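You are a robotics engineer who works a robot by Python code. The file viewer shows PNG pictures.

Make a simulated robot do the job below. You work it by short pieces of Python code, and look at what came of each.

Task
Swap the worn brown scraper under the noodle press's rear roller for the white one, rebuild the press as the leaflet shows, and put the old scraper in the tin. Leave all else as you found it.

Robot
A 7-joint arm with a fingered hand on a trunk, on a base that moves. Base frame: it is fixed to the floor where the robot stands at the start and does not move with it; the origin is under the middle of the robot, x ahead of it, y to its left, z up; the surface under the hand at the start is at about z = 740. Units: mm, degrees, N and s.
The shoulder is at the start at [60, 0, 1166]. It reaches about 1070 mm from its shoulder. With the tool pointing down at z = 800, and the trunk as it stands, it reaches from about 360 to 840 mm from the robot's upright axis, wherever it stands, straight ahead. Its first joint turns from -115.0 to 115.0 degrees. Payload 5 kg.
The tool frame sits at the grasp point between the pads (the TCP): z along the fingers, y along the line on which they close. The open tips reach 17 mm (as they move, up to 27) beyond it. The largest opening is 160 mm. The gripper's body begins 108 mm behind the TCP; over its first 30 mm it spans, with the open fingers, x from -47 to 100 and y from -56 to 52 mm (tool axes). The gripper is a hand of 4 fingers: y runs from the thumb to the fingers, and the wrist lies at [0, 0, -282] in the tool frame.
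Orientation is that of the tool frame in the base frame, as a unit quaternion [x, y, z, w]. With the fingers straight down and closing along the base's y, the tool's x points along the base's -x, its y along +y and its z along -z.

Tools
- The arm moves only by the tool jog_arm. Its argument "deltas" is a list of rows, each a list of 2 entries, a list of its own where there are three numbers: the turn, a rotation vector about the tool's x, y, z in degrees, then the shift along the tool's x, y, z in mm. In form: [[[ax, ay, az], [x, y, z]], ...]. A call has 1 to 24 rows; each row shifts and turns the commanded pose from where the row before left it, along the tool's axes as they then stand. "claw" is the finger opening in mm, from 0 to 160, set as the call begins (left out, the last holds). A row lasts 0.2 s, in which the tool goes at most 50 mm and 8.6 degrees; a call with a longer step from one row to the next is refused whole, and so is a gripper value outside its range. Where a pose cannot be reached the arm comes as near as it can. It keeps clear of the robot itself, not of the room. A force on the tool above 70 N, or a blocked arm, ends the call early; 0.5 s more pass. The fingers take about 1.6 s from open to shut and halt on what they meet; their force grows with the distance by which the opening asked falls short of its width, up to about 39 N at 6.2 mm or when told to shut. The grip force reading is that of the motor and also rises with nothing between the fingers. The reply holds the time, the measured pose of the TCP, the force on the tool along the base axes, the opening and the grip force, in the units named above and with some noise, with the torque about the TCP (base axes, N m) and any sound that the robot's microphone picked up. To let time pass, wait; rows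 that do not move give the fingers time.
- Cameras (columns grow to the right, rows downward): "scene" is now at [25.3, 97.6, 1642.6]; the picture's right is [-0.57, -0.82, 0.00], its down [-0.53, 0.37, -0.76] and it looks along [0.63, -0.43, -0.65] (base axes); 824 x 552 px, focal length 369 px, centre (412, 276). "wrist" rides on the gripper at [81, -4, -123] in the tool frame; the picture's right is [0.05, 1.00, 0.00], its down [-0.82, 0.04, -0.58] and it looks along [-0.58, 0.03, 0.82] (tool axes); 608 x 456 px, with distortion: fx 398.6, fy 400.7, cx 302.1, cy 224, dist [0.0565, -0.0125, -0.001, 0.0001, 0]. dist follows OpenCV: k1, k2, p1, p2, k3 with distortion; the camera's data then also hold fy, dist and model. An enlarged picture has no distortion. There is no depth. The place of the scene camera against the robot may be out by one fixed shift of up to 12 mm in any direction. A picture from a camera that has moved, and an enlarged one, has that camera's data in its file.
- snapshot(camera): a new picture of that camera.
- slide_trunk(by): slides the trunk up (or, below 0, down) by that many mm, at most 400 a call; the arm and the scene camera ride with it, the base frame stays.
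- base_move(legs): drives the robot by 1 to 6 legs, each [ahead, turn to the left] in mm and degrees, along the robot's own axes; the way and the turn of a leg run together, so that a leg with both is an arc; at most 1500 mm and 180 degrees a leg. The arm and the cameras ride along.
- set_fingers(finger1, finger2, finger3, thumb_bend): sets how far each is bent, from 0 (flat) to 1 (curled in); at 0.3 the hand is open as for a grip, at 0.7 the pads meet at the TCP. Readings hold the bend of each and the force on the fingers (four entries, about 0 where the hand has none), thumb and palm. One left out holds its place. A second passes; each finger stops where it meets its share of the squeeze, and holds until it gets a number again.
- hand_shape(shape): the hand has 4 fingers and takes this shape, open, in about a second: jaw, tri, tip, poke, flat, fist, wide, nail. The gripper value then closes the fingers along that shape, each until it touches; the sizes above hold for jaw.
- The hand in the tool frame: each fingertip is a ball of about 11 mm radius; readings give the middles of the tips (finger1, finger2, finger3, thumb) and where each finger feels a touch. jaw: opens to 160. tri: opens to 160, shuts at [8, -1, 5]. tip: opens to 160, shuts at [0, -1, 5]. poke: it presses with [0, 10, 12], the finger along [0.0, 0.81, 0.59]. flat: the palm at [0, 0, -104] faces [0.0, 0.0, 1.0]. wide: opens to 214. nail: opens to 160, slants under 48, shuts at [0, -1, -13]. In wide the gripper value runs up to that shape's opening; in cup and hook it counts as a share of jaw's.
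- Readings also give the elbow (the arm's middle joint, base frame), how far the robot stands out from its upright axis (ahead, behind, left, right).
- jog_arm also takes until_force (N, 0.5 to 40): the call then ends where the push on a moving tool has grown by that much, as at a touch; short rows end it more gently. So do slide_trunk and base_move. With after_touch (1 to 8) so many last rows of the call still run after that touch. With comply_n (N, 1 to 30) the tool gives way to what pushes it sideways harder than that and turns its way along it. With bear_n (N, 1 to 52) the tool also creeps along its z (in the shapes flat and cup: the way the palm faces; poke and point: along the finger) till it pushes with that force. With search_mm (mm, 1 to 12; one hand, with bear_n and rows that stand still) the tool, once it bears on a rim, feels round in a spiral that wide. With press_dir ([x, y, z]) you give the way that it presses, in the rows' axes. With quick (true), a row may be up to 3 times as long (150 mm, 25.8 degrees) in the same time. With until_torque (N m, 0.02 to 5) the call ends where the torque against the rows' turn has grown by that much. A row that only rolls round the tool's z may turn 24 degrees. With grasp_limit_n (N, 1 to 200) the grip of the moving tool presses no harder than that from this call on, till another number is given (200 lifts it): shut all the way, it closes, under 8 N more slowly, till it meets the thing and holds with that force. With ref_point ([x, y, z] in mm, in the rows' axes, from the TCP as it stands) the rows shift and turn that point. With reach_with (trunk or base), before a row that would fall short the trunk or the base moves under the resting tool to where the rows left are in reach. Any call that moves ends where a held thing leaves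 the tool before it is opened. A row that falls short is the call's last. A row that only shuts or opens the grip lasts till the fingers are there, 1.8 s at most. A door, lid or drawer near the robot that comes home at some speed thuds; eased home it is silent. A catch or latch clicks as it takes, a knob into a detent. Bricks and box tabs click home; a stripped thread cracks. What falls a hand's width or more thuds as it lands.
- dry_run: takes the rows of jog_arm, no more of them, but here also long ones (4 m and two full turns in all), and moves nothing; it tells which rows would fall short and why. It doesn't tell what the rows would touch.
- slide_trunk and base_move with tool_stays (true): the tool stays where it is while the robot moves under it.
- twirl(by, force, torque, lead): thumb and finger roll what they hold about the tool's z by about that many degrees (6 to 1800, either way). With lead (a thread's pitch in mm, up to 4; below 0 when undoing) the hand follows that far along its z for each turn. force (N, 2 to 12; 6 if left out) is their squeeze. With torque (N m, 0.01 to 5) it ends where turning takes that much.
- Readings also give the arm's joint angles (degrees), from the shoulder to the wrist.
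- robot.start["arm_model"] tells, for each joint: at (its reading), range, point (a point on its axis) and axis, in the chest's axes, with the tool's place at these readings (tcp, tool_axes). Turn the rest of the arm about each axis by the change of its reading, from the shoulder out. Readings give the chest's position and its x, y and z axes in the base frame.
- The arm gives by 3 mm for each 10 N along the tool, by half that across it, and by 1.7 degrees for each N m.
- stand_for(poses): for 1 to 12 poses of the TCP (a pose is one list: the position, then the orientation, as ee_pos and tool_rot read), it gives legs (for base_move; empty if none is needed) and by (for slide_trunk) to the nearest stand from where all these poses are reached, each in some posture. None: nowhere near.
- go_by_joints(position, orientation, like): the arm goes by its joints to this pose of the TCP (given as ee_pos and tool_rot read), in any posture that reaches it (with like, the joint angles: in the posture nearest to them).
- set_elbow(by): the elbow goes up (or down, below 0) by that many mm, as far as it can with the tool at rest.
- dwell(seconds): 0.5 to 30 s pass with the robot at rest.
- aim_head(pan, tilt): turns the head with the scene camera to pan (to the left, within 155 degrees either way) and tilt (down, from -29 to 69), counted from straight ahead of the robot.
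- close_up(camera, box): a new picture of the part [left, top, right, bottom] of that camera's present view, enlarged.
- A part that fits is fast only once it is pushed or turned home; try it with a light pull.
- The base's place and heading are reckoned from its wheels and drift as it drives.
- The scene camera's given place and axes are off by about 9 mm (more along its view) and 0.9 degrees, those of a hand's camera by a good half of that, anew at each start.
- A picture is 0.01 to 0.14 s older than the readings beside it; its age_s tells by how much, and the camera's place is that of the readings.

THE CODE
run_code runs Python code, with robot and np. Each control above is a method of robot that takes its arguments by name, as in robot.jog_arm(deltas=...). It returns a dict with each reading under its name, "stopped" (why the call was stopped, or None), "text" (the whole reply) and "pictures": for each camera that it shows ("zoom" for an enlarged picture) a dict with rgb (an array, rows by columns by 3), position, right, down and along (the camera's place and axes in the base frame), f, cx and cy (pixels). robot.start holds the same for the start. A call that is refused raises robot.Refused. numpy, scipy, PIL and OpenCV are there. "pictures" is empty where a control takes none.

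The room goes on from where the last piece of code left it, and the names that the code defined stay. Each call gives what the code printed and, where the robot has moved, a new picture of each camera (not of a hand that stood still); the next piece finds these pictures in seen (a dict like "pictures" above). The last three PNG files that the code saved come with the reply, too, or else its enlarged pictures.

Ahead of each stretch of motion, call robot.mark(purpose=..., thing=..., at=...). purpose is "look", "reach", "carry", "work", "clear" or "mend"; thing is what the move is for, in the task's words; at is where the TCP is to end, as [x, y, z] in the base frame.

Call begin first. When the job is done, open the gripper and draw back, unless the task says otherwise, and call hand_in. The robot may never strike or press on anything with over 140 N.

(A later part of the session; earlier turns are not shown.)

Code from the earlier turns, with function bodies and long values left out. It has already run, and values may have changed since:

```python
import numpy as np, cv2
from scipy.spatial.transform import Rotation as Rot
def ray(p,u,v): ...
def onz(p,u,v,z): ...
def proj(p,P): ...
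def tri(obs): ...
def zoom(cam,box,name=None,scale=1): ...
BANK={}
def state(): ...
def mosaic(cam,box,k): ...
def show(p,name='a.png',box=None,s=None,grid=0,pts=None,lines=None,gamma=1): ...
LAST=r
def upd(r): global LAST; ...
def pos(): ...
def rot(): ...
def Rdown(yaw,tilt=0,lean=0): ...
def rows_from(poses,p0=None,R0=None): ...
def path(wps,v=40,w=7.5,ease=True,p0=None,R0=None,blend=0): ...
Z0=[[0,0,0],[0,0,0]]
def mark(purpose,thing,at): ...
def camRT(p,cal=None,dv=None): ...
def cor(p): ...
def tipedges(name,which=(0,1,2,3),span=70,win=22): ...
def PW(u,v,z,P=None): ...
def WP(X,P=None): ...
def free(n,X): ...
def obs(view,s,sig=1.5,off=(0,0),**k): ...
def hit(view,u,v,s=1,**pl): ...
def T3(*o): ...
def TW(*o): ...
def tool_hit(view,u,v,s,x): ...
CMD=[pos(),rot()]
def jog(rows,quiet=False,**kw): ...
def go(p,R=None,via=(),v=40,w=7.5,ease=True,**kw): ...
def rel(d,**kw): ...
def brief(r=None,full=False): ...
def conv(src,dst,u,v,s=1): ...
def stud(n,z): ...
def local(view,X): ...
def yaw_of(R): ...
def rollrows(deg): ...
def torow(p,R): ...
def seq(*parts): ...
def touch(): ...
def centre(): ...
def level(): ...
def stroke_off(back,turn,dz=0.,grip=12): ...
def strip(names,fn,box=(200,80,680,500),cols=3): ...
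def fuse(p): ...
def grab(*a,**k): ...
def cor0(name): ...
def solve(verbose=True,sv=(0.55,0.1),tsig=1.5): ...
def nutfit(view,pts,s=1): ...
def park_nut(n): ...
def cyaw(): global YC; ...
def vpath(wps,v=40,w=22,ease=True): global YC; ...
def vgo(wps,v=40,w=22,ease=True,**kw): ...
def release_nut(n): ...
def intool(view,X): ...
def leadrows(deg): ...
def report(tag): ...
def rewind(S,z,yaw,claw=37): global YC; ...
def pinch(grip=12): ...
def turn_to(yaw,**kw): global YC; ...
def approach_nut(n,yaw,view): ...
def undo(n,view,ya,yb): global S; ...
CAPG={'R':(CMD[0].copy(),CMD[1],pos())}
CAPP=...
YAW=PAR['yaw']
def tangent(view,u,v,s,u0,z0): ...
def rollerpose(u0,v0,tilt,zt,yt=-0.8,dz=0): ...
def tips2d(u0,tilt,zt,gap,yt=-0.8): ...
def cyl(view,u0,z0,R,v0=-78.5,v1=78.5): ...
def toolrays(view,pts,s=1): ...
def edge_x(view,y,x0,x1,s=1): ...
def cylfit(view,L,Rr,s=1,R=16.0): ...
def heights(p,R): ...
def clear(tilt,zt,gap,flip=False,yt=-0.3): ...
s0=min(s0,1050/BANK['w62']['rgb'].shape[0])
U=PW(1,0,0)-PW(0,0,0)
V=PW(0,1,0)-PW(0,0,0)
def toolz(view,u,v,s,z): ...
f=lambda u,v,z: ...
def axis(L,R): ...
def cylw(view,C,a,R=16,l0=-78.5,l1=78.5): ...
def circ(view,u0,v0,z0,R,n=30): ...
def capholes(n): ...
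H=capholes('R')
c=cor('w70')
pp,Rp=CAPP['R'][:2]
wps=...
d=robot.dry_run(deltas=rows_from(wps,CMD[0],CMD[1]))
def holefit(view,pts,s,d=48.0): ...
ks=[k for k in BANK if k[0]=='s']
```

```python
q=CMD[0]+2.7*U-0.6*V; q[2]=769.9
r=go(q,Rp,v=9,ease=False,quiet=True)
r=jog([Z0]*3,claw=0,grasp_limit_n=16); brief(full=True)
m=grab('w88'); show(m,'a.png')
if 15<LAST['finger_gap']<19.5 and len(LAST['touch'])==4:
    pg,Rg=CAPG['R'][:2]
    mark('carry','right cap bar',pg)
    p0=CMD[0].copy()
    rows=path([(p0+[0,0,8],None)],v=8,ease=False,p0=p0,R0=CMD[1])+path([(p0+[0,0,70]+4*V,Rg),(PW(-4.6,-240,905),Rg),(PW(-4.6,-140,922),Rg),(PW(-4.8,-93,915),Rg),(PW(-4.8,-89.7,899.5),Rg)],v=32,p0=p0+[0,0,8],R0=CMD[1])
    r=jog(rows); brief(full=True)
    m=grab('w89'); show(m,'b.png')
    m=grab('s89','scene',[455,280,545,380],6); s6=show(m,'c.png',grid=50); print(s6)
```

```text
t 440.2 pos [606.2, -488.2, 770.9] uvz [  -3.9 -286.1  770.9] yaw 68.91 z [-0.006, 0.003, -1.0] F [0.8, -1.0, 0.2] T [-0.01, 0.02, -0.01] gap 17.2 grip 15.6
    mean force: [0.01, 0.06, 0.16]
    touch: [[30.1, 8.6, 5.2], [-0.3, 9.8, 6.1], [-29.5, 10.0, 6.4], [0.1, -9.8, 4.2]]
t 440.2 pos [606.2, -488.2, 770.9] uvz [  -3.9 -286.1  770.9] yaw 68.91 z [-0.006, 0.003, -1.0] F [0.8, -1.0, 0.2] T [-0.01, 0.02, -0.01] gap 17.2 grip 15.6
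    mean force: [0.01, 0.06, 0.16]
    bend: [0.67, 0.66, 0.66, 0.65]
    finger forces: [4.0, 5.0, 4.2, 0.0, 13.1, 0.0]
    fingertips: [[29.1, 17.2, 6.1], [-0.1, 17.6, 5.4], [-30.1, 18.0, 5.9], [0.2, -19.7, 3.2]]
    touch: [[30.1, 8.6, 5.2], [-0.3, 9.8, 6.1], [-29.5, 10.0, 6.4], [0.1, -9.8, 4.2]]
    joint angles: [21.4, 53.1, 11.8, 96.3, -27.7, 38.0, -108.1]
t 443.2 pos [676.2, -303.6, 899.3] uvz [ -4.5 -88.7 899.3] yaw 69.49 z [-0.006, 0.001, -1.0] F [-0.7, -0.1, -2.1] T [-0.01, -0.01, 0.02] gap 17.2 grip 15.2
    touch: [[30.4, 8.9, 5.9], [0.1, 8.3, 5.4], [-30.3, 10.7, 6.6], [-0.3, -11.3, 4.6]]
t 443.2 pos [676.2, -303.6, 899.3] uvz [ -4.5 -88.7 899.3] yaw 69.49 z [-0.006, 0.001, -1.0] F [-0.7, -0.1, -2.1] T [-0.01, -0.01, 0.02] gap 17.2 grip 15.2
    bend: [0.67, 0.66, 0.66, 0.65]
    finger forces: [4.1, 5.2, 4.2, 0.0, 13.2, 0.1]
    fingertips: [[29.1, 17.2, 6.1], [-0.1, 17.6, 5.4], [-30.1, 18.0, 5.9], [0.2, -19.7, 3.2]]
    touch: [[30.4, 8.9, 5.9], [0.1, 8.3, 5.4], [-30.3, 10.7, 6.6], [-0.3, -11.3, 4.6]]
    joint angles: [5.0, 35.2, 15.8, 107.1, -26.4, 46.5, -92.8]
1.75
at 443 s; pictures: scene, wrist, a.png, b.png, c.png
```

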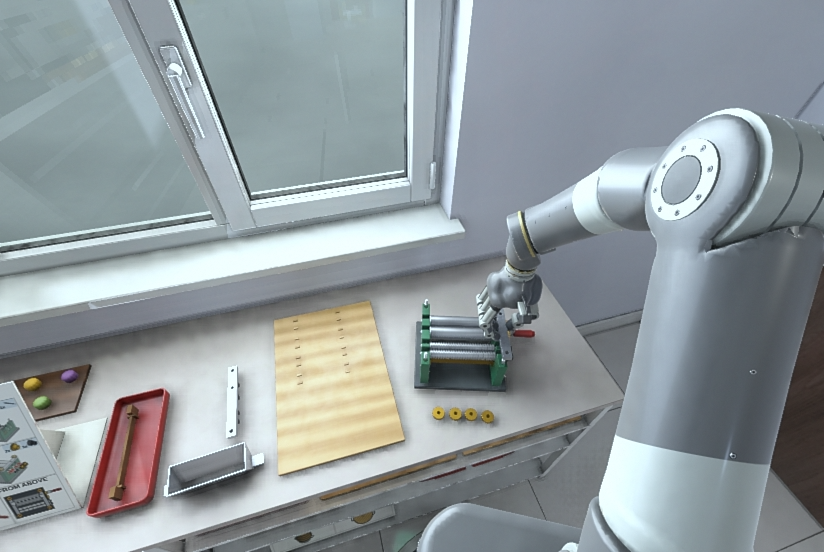

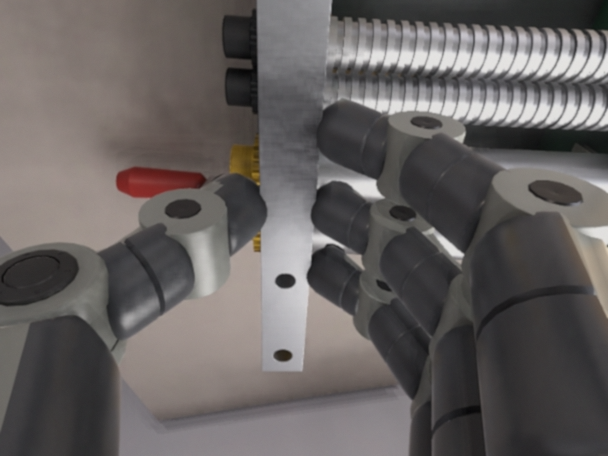

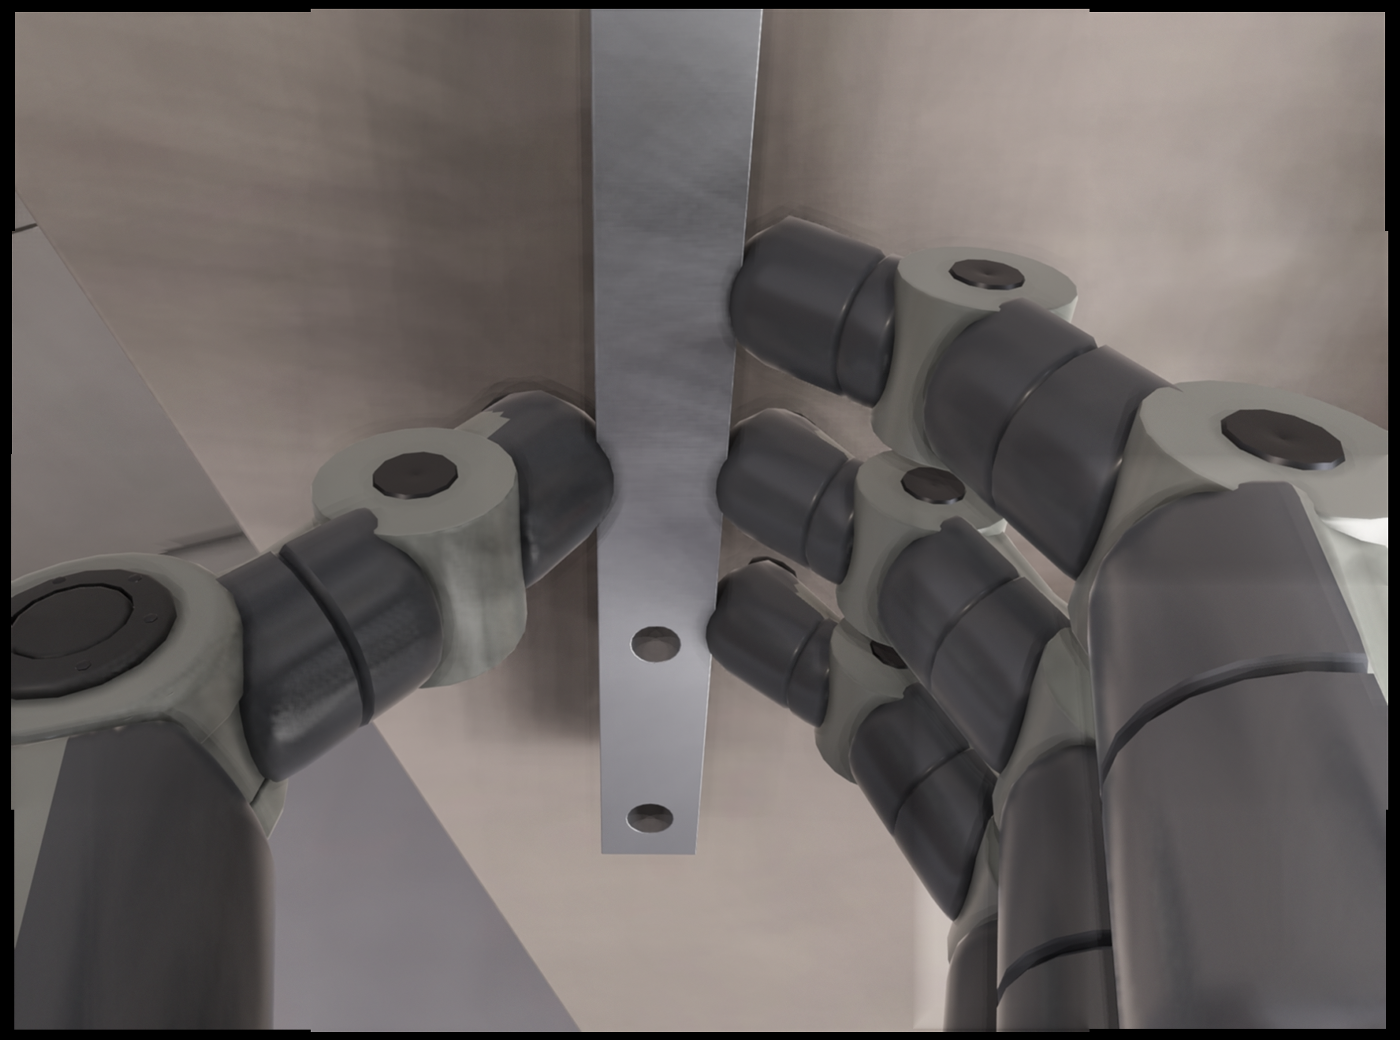

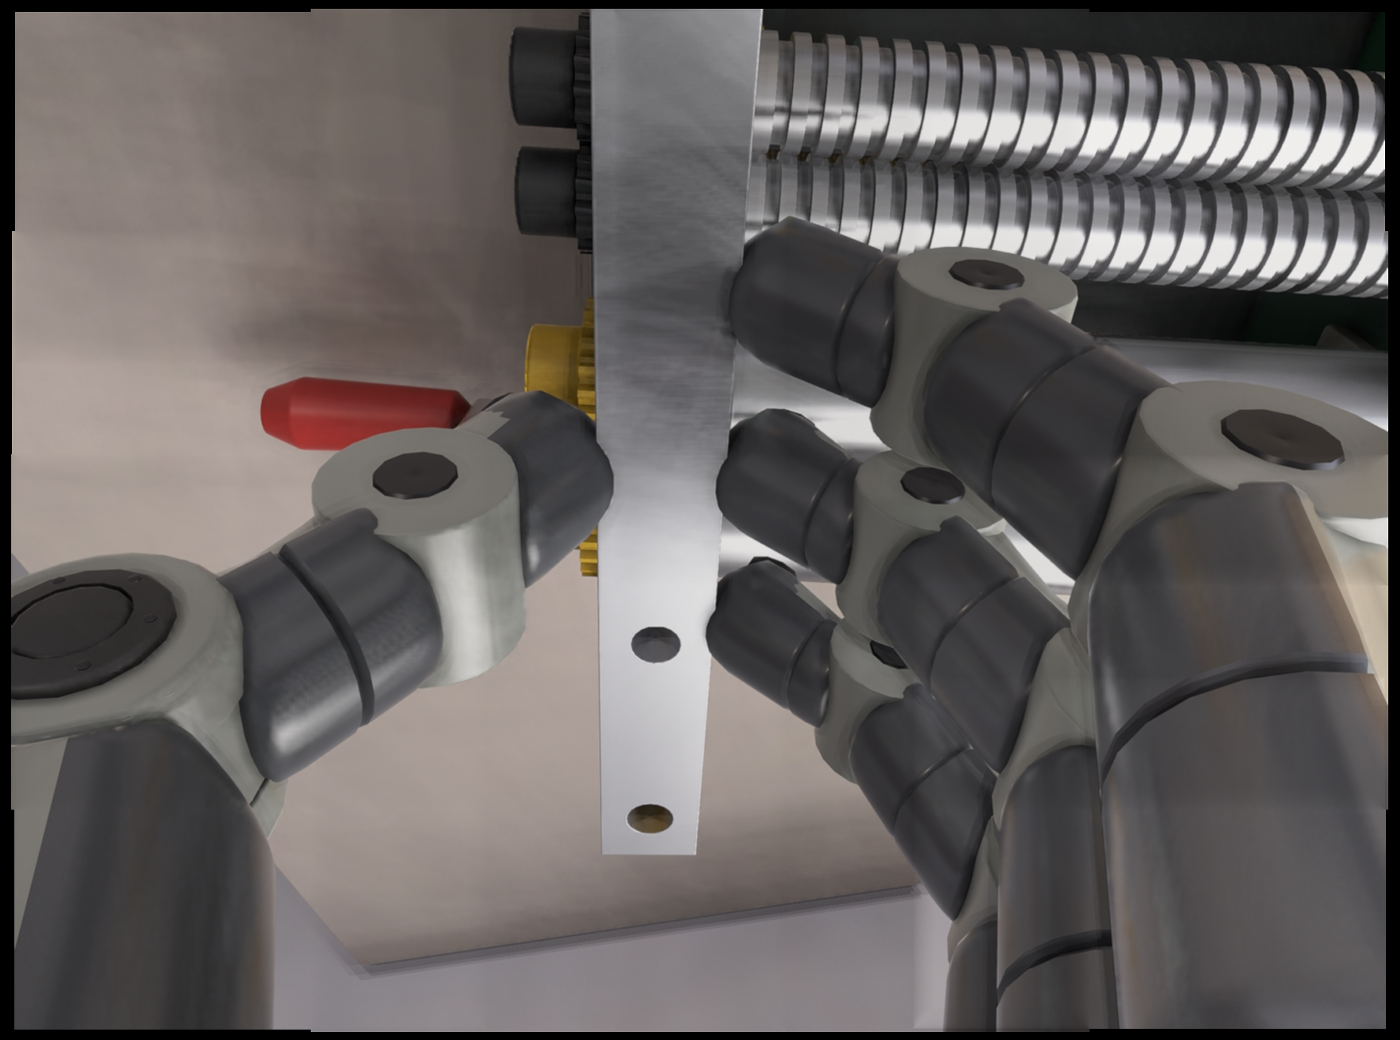

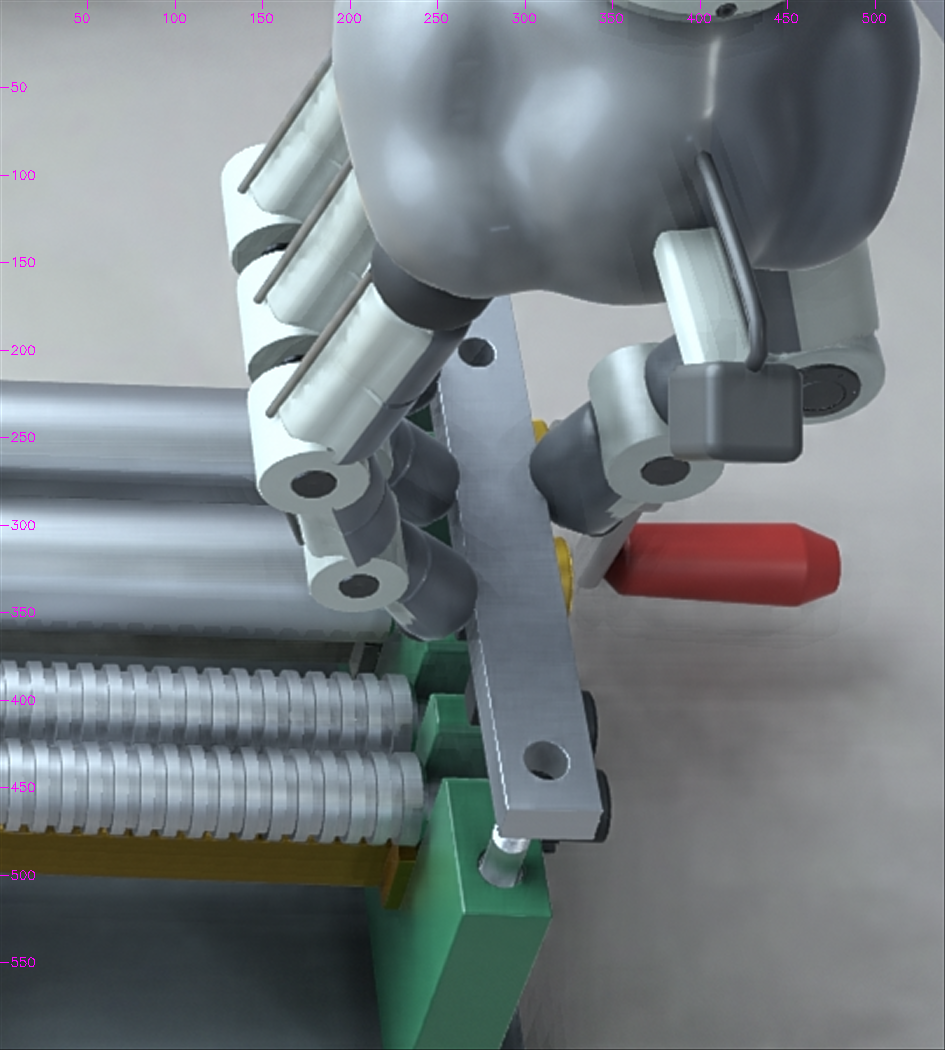

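```python
zc=BANK['w89']['ee'][2]-2
print('scene front hole',hit('s89',546,760,s6,z=zc).round(1),'hopper hole',hit('s89',476,351,s6,z=zc).round(1),'stud base',hit('s89',501,868,s6,z=851).round(1),'plate corners',hit('s89',463,912,s6,z=851).round(1),hit('s89',551,915,s6,z=851).round(1))
print('wrist',hit('w89',656,644.5,s0,z=zc).round(1),hit('w89',650,818.5,s0,z=zc).round(1),hit('w89',676.5,20,s0,z=zc).round(1),WP(BANK['w89']['ee']),yaw_of(Rot.from_quat(BANK['w89']['q'])))
z4=BANK['w34']['ee'][2]-2
print('w34',hit('w34',455.5,450,.55,z=z4).round(1),hit('w34',451.5,571.5,.55,z=z4).round(1),hit('w34',470.5,10,.55,z=z4).round(1))
print('w33',hit('w33',454,448.5,.55,z=863).round(1),hit('w33',450,619,.55,z=879).round(1),hit('w33',469,10,.55,z=863).round(1))
for v,sc,pts in [('w89',s0,[(510,77),(515,191),(526,360)]),('w34',.55,[(357.5,52),(362,134),(368,248)]),('w33',.55,[(327.5,84),(335,179)])]:
    print(v,[hit(v,a,b,sc,z=z).round(1) for (a,b),z in zip(pts,(830,830,835))])
```

```text
scene front hole [-79.  -90.9 896.9] hopper hole [ 29.4 -89.6 896.9] stud base [-78.9 -89.8 851. ] plate corners [-90.1 -80.1 851. ] [-90.1 -99.3 851. ]
wrist [ 28.2 -89.6 896.9] [ 76.1 -89.1 896.9] [-69.7 -90.7 896.9] [ -4.89 -89.65 898.9 ] 69.43079290999538
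w34 [ 28.5 -90.6 900.7] [ 76.9 -90.4 900.7] [-70.4 -90.7 900.7]
w33 [ 28.7 -90.4 863. ] [ 77.1 -89.6 879. ] [-70.  -90.4 863. ]
w89 [array([ -49.9, -122.1,  830. ]), array([ -29. , -122.2,  830. ]), array([   5.2, -120.7,  835. ])]
w34 [array([ -49.6, -122. ,  830. ]), array([ -27.7, -122. ,  830. ]), array([   6. , -121.2,  835. ])]
w33 [array([ -49.3, -122.2,  830. ]), array([ -27.4, -122.2,  830. ])]
at 443 s; pictures: none, as the robot has not moved
```

```python
p0=CMD[0].copy(); R1=Rot.from_euler('z',-0.5,degrees=True)*CMD[1]
q=p0.copy()
r=jog(path([(q+[0,0,-3],R1)],v=7,ease=False,p0=p0,R0=CMD[1])+path([(np.r_[q[:2],861.5],R1)],v=4.2,ease=False,p0=q+[0,0,-3],R0=R1),until_force=5); brief(full=True)
m=grab('w90'); show(m,'a.png')
m=grab('s90','scene',[455,280,545,380],6); show(m,'b.png')
```

```text
t 445.3 pos [676.0, -304.4, 877.0] uvz [ -4.4 -89.5 877. ] yaw 68.91 z [-0.006, 0.003, -1.0] F [0.9, 1.9, -1.6] T [0.03, 0.03, -0.01] gap 17.4 grip 15.8
    touch: [[29.7, 8.9, 5.0], [0.4, 8.3, 6.7], [-29.2, 9.2, 5.0], [0.0, -10.9, 3.6]]
    stopped in row 8: the force on the tool changed by as much as was asked; the commanded pose now lies on the row's line, as far along as the tool got
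t 445.3 pos [676.0, -304.4, 877.0] uvz [ -4.4 -89.5 877. ] yaw 68.91 z [-0.006, 0.003, -1.0] F [0.9, 1.9, -1.6] T [0.03, 0.03, -0.01] gap 17.4 grip 15.8
    bend: [0.67, 0.67, 0.67, 0.65]
    finger forces: [4.7, 6.4, 4.5, 0.0, 14.6, 0.0]
    fingertips: [[29.1, 17.2, 6.1], [-0.1, 17.6, 5.4], [-30.1, 18.0, 5.9], [0.2, -19.7, 3.2]]
    touch: [[29.7, 8.9, 5.0], [0.4, 8.3, 6.7], [-29.2, 9.2, 5.0], [0.0, -10.9, 3.6]]
    joint angles: [4.5, 37.5, 15.2, 107.1, -26.5, 43.8, -90.9]
    stopped in row 8: the force on the tool changed by as much as was asked; the commanded pose now lies on the row's line, as far along as the tool got
at 445 s; pictures: scene, wrist, a.png, b.png
```

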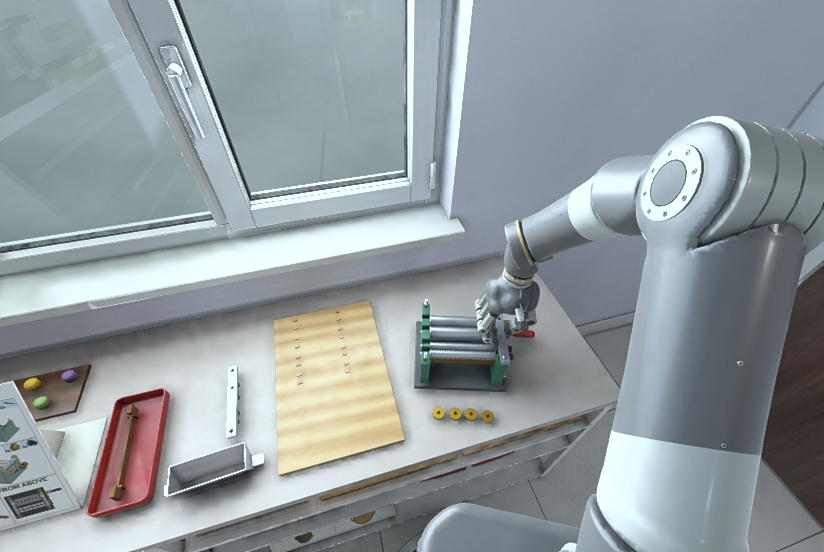

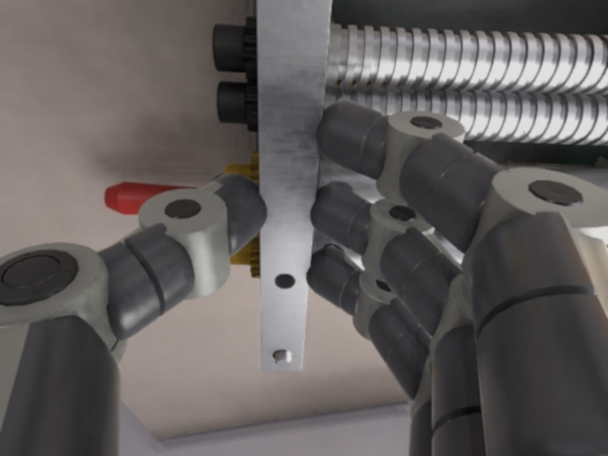

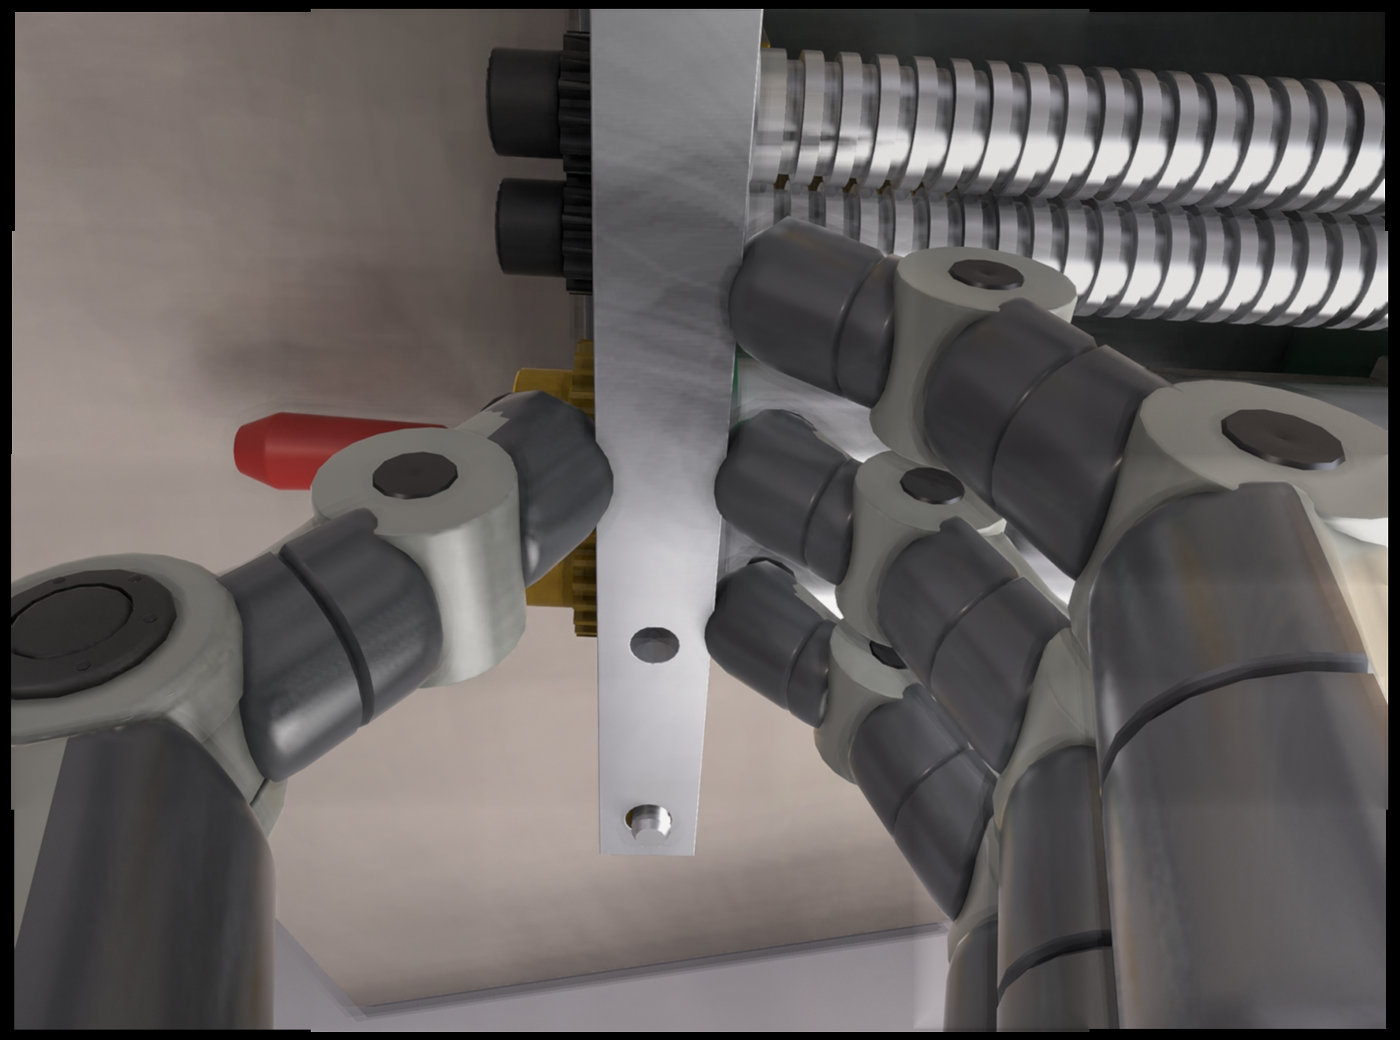

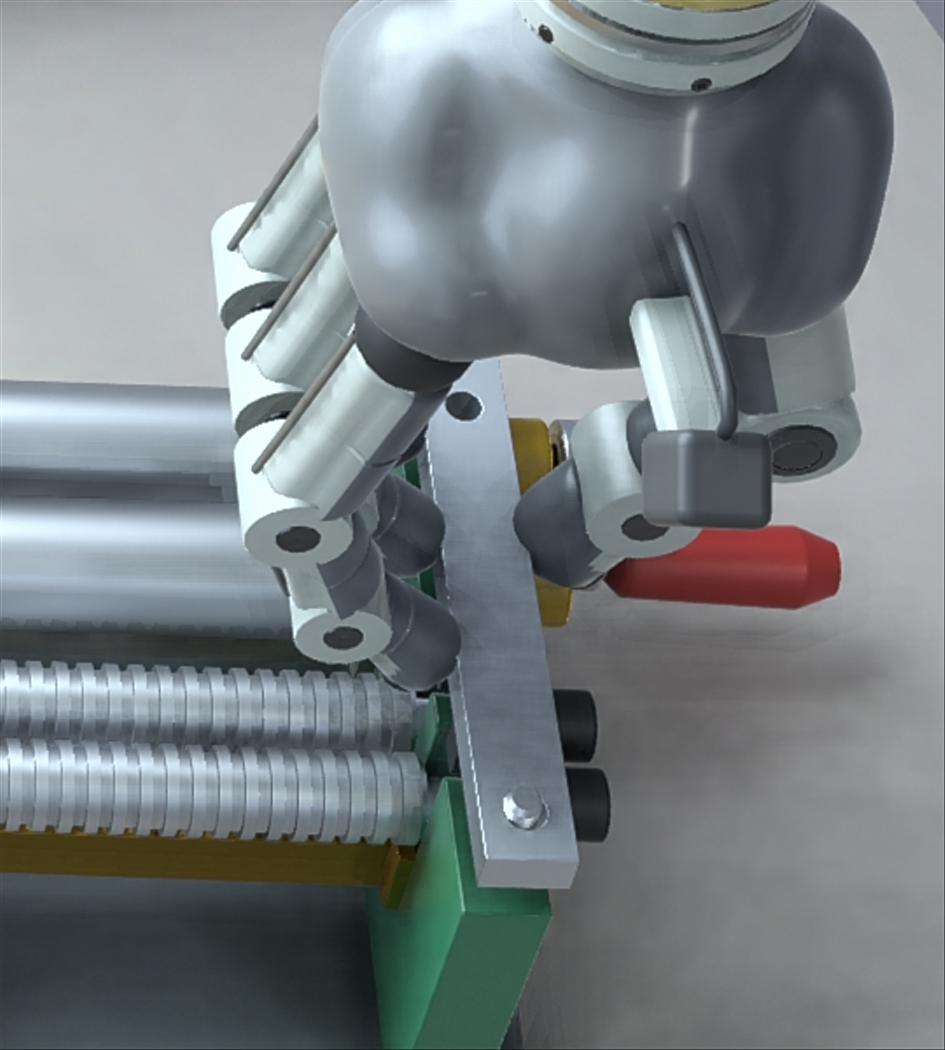

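```python
q=CMD[0]+0.7*V; q[2]=862
r=go(q,None,via=[(CMD[0]+0.7*V+[0,0,-1],None)],v=4,ease=False,until_force=8); brief(full=True)
m=grab('w91'); show(m,'a.png')
m=grab('s91','scene',[455,280,545,380],6); show(m,'b.png')
```

```text
t 446.3 pos [675.9, -304.3, 876.7] uvz [ -4.6 -89.5 876.7] yaw 68.91 z [-0.006, 0.003, -1.0] F [0.7, 0.9, 1.8] T [0.02, -0.02, 0.0] gap 17.5 grip 16.4
    touch: [[30.7, 9.2, 4.6], [0.3, 8.8, 6.4], [-30.4, 9.5, 5.6], [-0.3, -10.7, 3.6]]
    stopped in row 3: the force on the tool changed by as much as was asked; the commanded pose now lies on the row's line, as far along as the tool got
t 446.3 pos [675.9, -304.3, 876.7] uvz [ -4.6 -89.5 876.7] yaw 68.91 z [-0.006, 0.003, -1.0] F [0.7, 0.9, 1.8] T [0.02, -0.02, 0.0] gap 17.5 grip 16.4
    bend: [0.67, 0.67, 0.67, 0.65]
    finger forces: [4.7, 6.4, 4.6, 0.1, 15.6, 0.0]
    fingertips: [[29.1, 17.2, 6.1], [-0.2, 16.7, 5.1], [-30.1, 18.0, 5.9], [0.2, -19.7, 3.2]]
    touch: [[30.7, 9.2, 4.6], [0.3, 8.8, 6.4], [-30.4, 9.5, 5.6], [-0.3, -10.7, 3.6]]
    joint angles: [4.5, 37.6, 15.2, 107.1, -26.6, 43.8, -90.8]
    stopped in row 3: the force on the tool changed by as much as was asked; the commanded pose now lies on the row's line, as far along as the tool got
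at 446 s; pictures: scene, wrist, a.png, b.png
```

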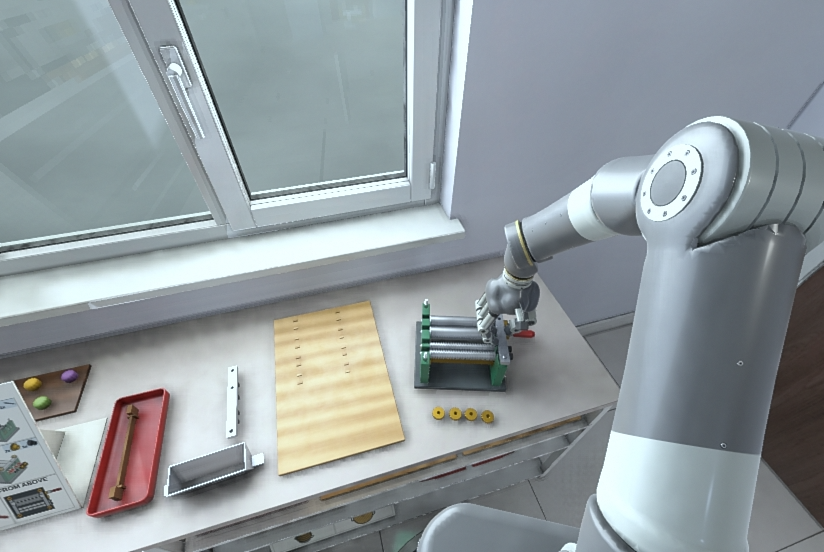

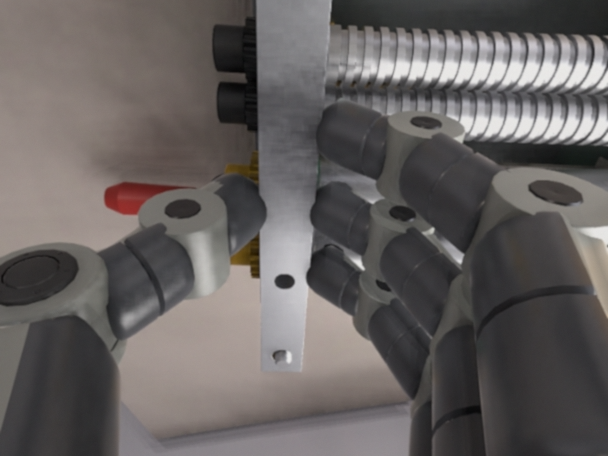

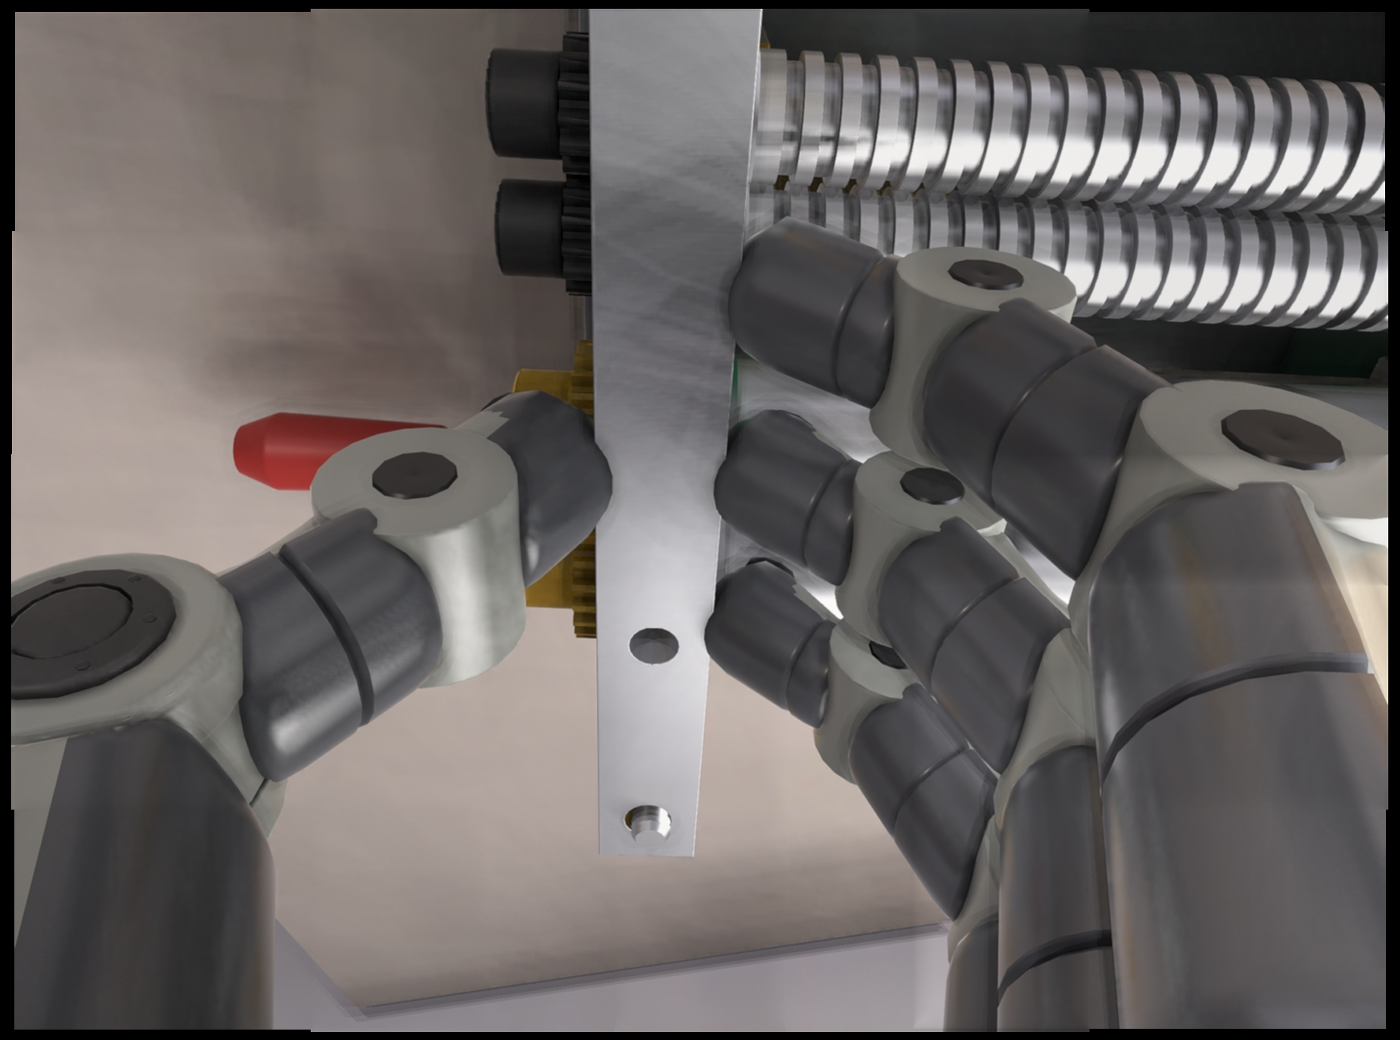

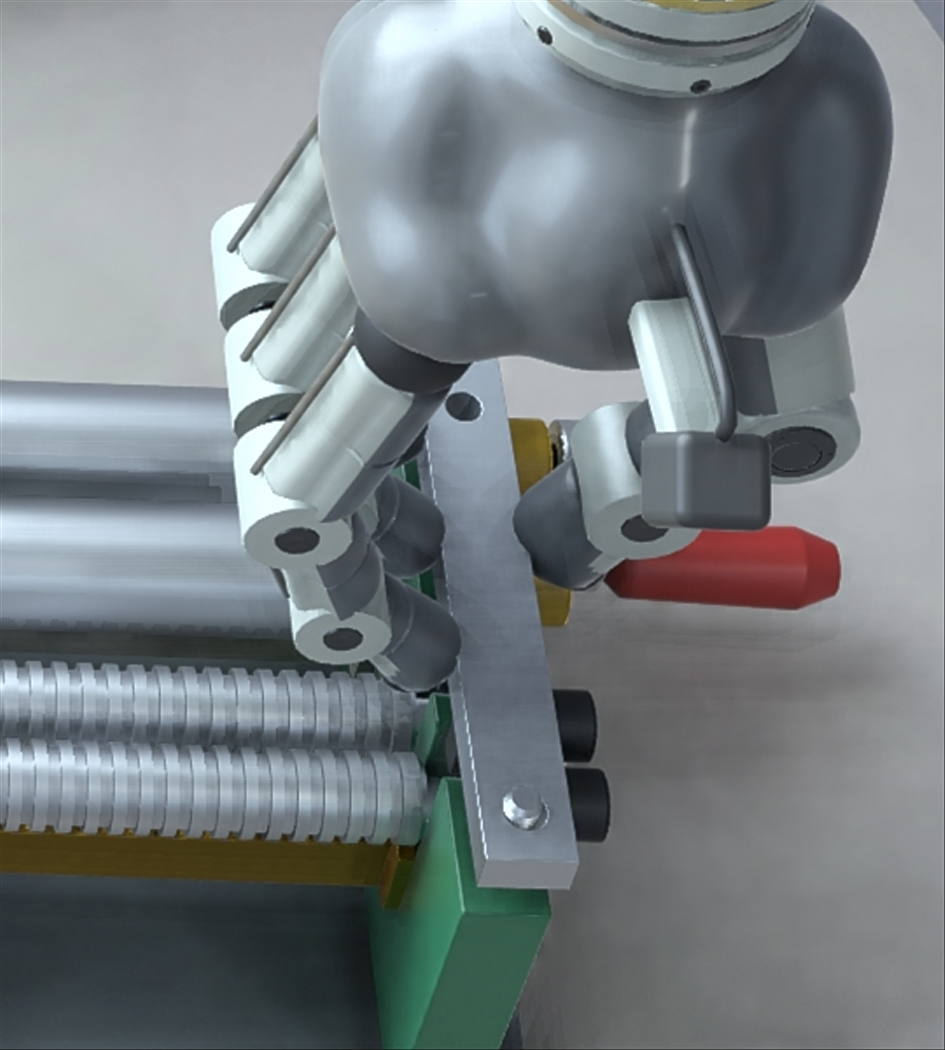

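```python
p0=CMD[0].copy(); q=p0+1.3*V
r=jog(rows_from([(p0+0.4*V+[0,0,2],CMD[1]),(q+[0,0,2.2],CMD[1]),(q+[0,0,2.2],CMD[1])],p0,CMD[1]))
r=go(np.r_[q[:2],862],None,v=4,ease=False,until_force=7); brief(full=True)
m=grab('w92'); show(m,'a.png')
m=grab('s92','scene',[455,280,545,380],6); show(m,'b.png')
```

```text
t 446.9 pos [677.4, -303.7, 879.2] uvz [ -3.4 -88.4 879.2] yaw 68.91 z [-0.006, 0.001, -1.0] F [0.9, 0.7, -0.4] T [-0.01, -0.01, 0.02] gap 17.5 grip 16.6
    touch: [[30.3, 9.0, 5.7], [-0.9, 8.5, 6.1], [-29.9, 9.8, 5.5], [0.2, -11.7, 3.7]]
t 448.1 pos [676.6, -302.5, 876.2] uvz [ -4.6 -87.5 876.2] yaw 68.91 z [-0.006, 0.001, -1.0] F [0.5, -0.8, 0.0] T [0.03, 0.0, -0.03] gap 17.7 grip 15.9
    touch: [[30.2, 8.7, 4.7], [0.2, 8.9, 6.1], [-30.1, 9.2, 5.1], [0.4, -11.1, 3.8]]
    stopped in row 3: the force on the tool changed by as much as was asked; the commanded pose now lies on the row's line, as far along as the tool got
t 448.1 pos [676.6, -302.5, 876.2] uvz [ -4.6 -87.5 876.2] yaw 68.91 z [-0.006, 0.001, -1.0] F [0.5, -0.8, 0.0] T [0.03, 0.0, -0.03] gap 17.7 grip 15.9
    bend: [0.67, 0.67, 0.67, 0.65]
    finger forces: [4.5, 6.4, 4.5, 0.0, 15.7, 0.0]
    fingertips: [[29.1, 17.2, 6.1], [-0.2, 16.7, 5.1], [-30.1, 18.0, 5.9], [0.2, -19.7, 3.2]]
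    touch: [[30.2, 8.7, 4.7], [0.2, 8.9, 6.1], [-30.1, 9.2, 5.1], [0.4, -11.1, 3.8]]
    joint angles: [4.4, 37.5, 15.2, 107.1, -26.6, 43.8, -90.7]
    stopped in row 3: the force on the tool changed by as much as was asked; the commanded pose now lies on the row's line, as far along as the tool got
at 448 s; pictures: scene, wrist, a.png, b.png
```

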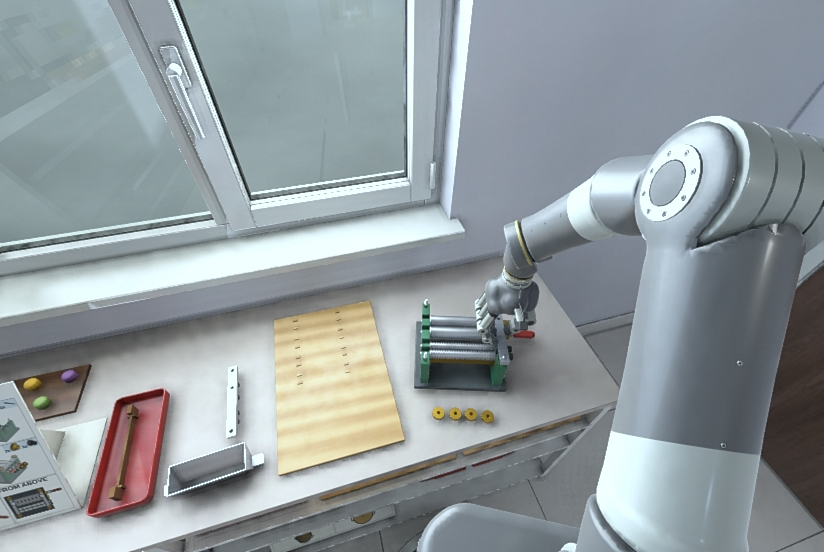

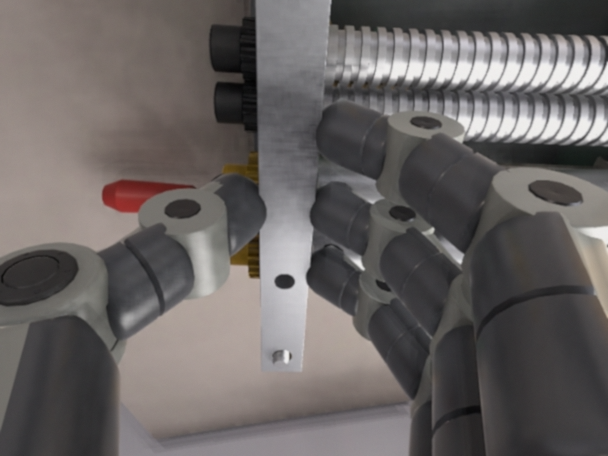

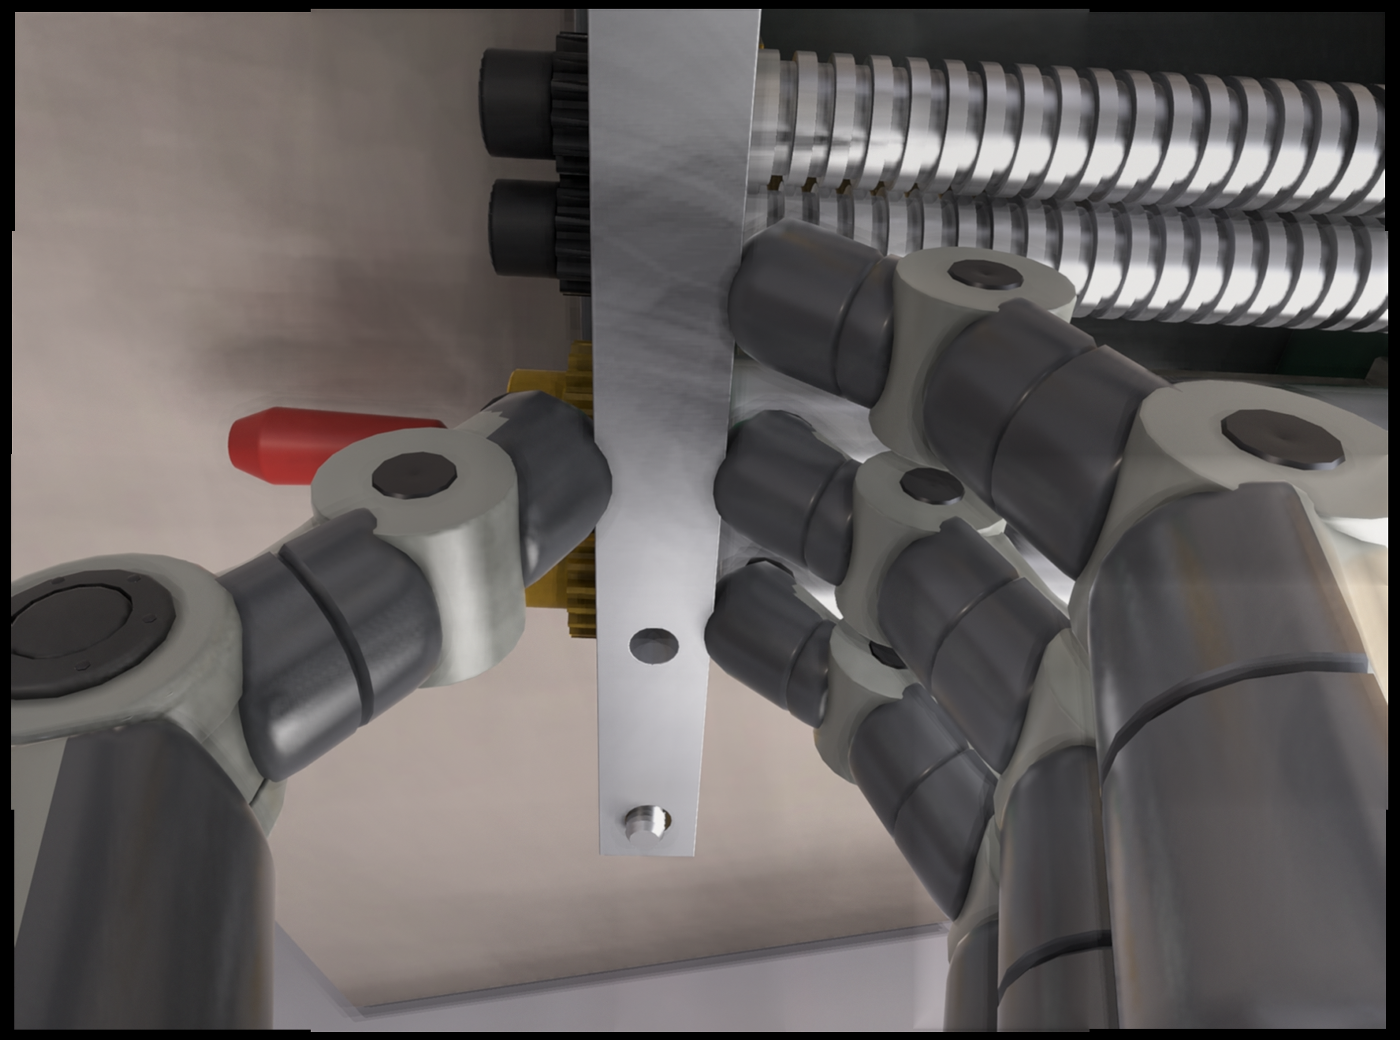

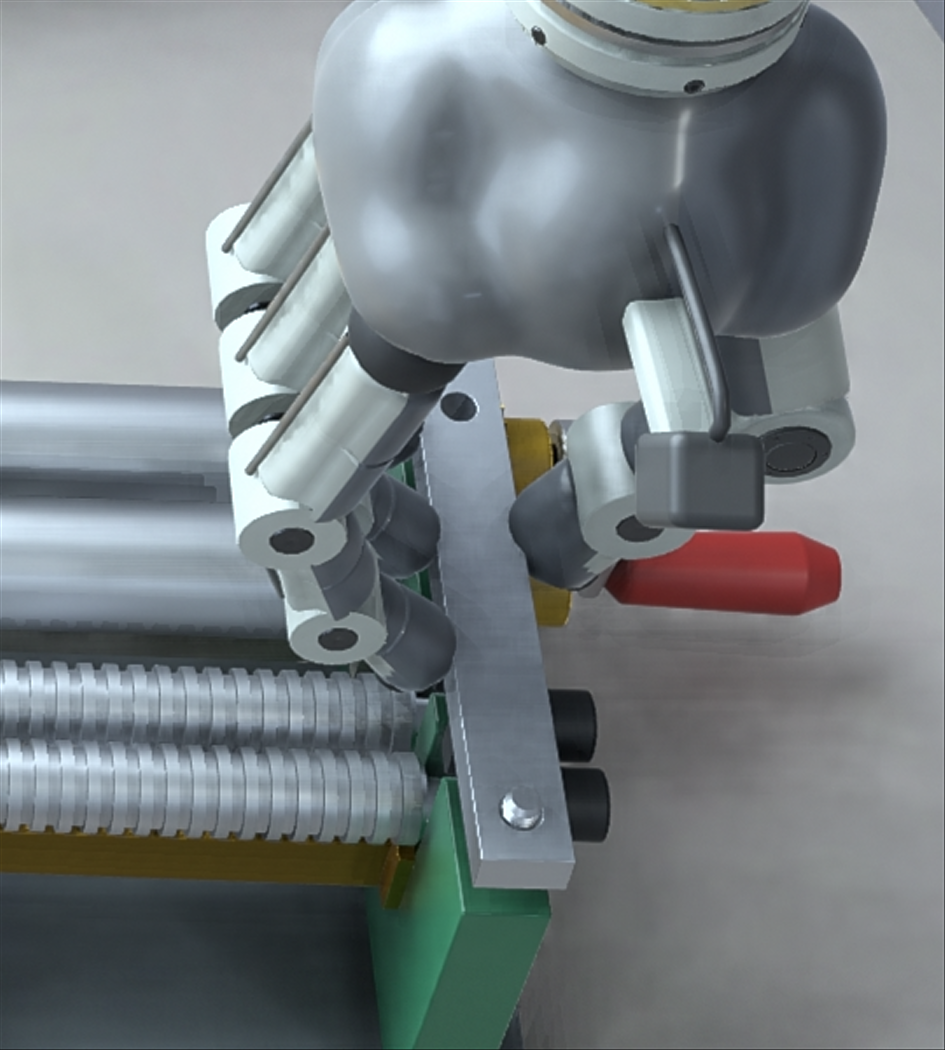

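```python
m=grab('w93','wrist',[255,330,310,380],6); show(m,'a.png',s=3)
m=grab('s93','scene',[492,345,517,372],6); show(m,'b.png',s=6)
show(BANK['w85'],'c.png',box=(720,1080,1020,1325),s=4)
```

```text
at 448 s; pictures: a.png, b.png, c.png
```

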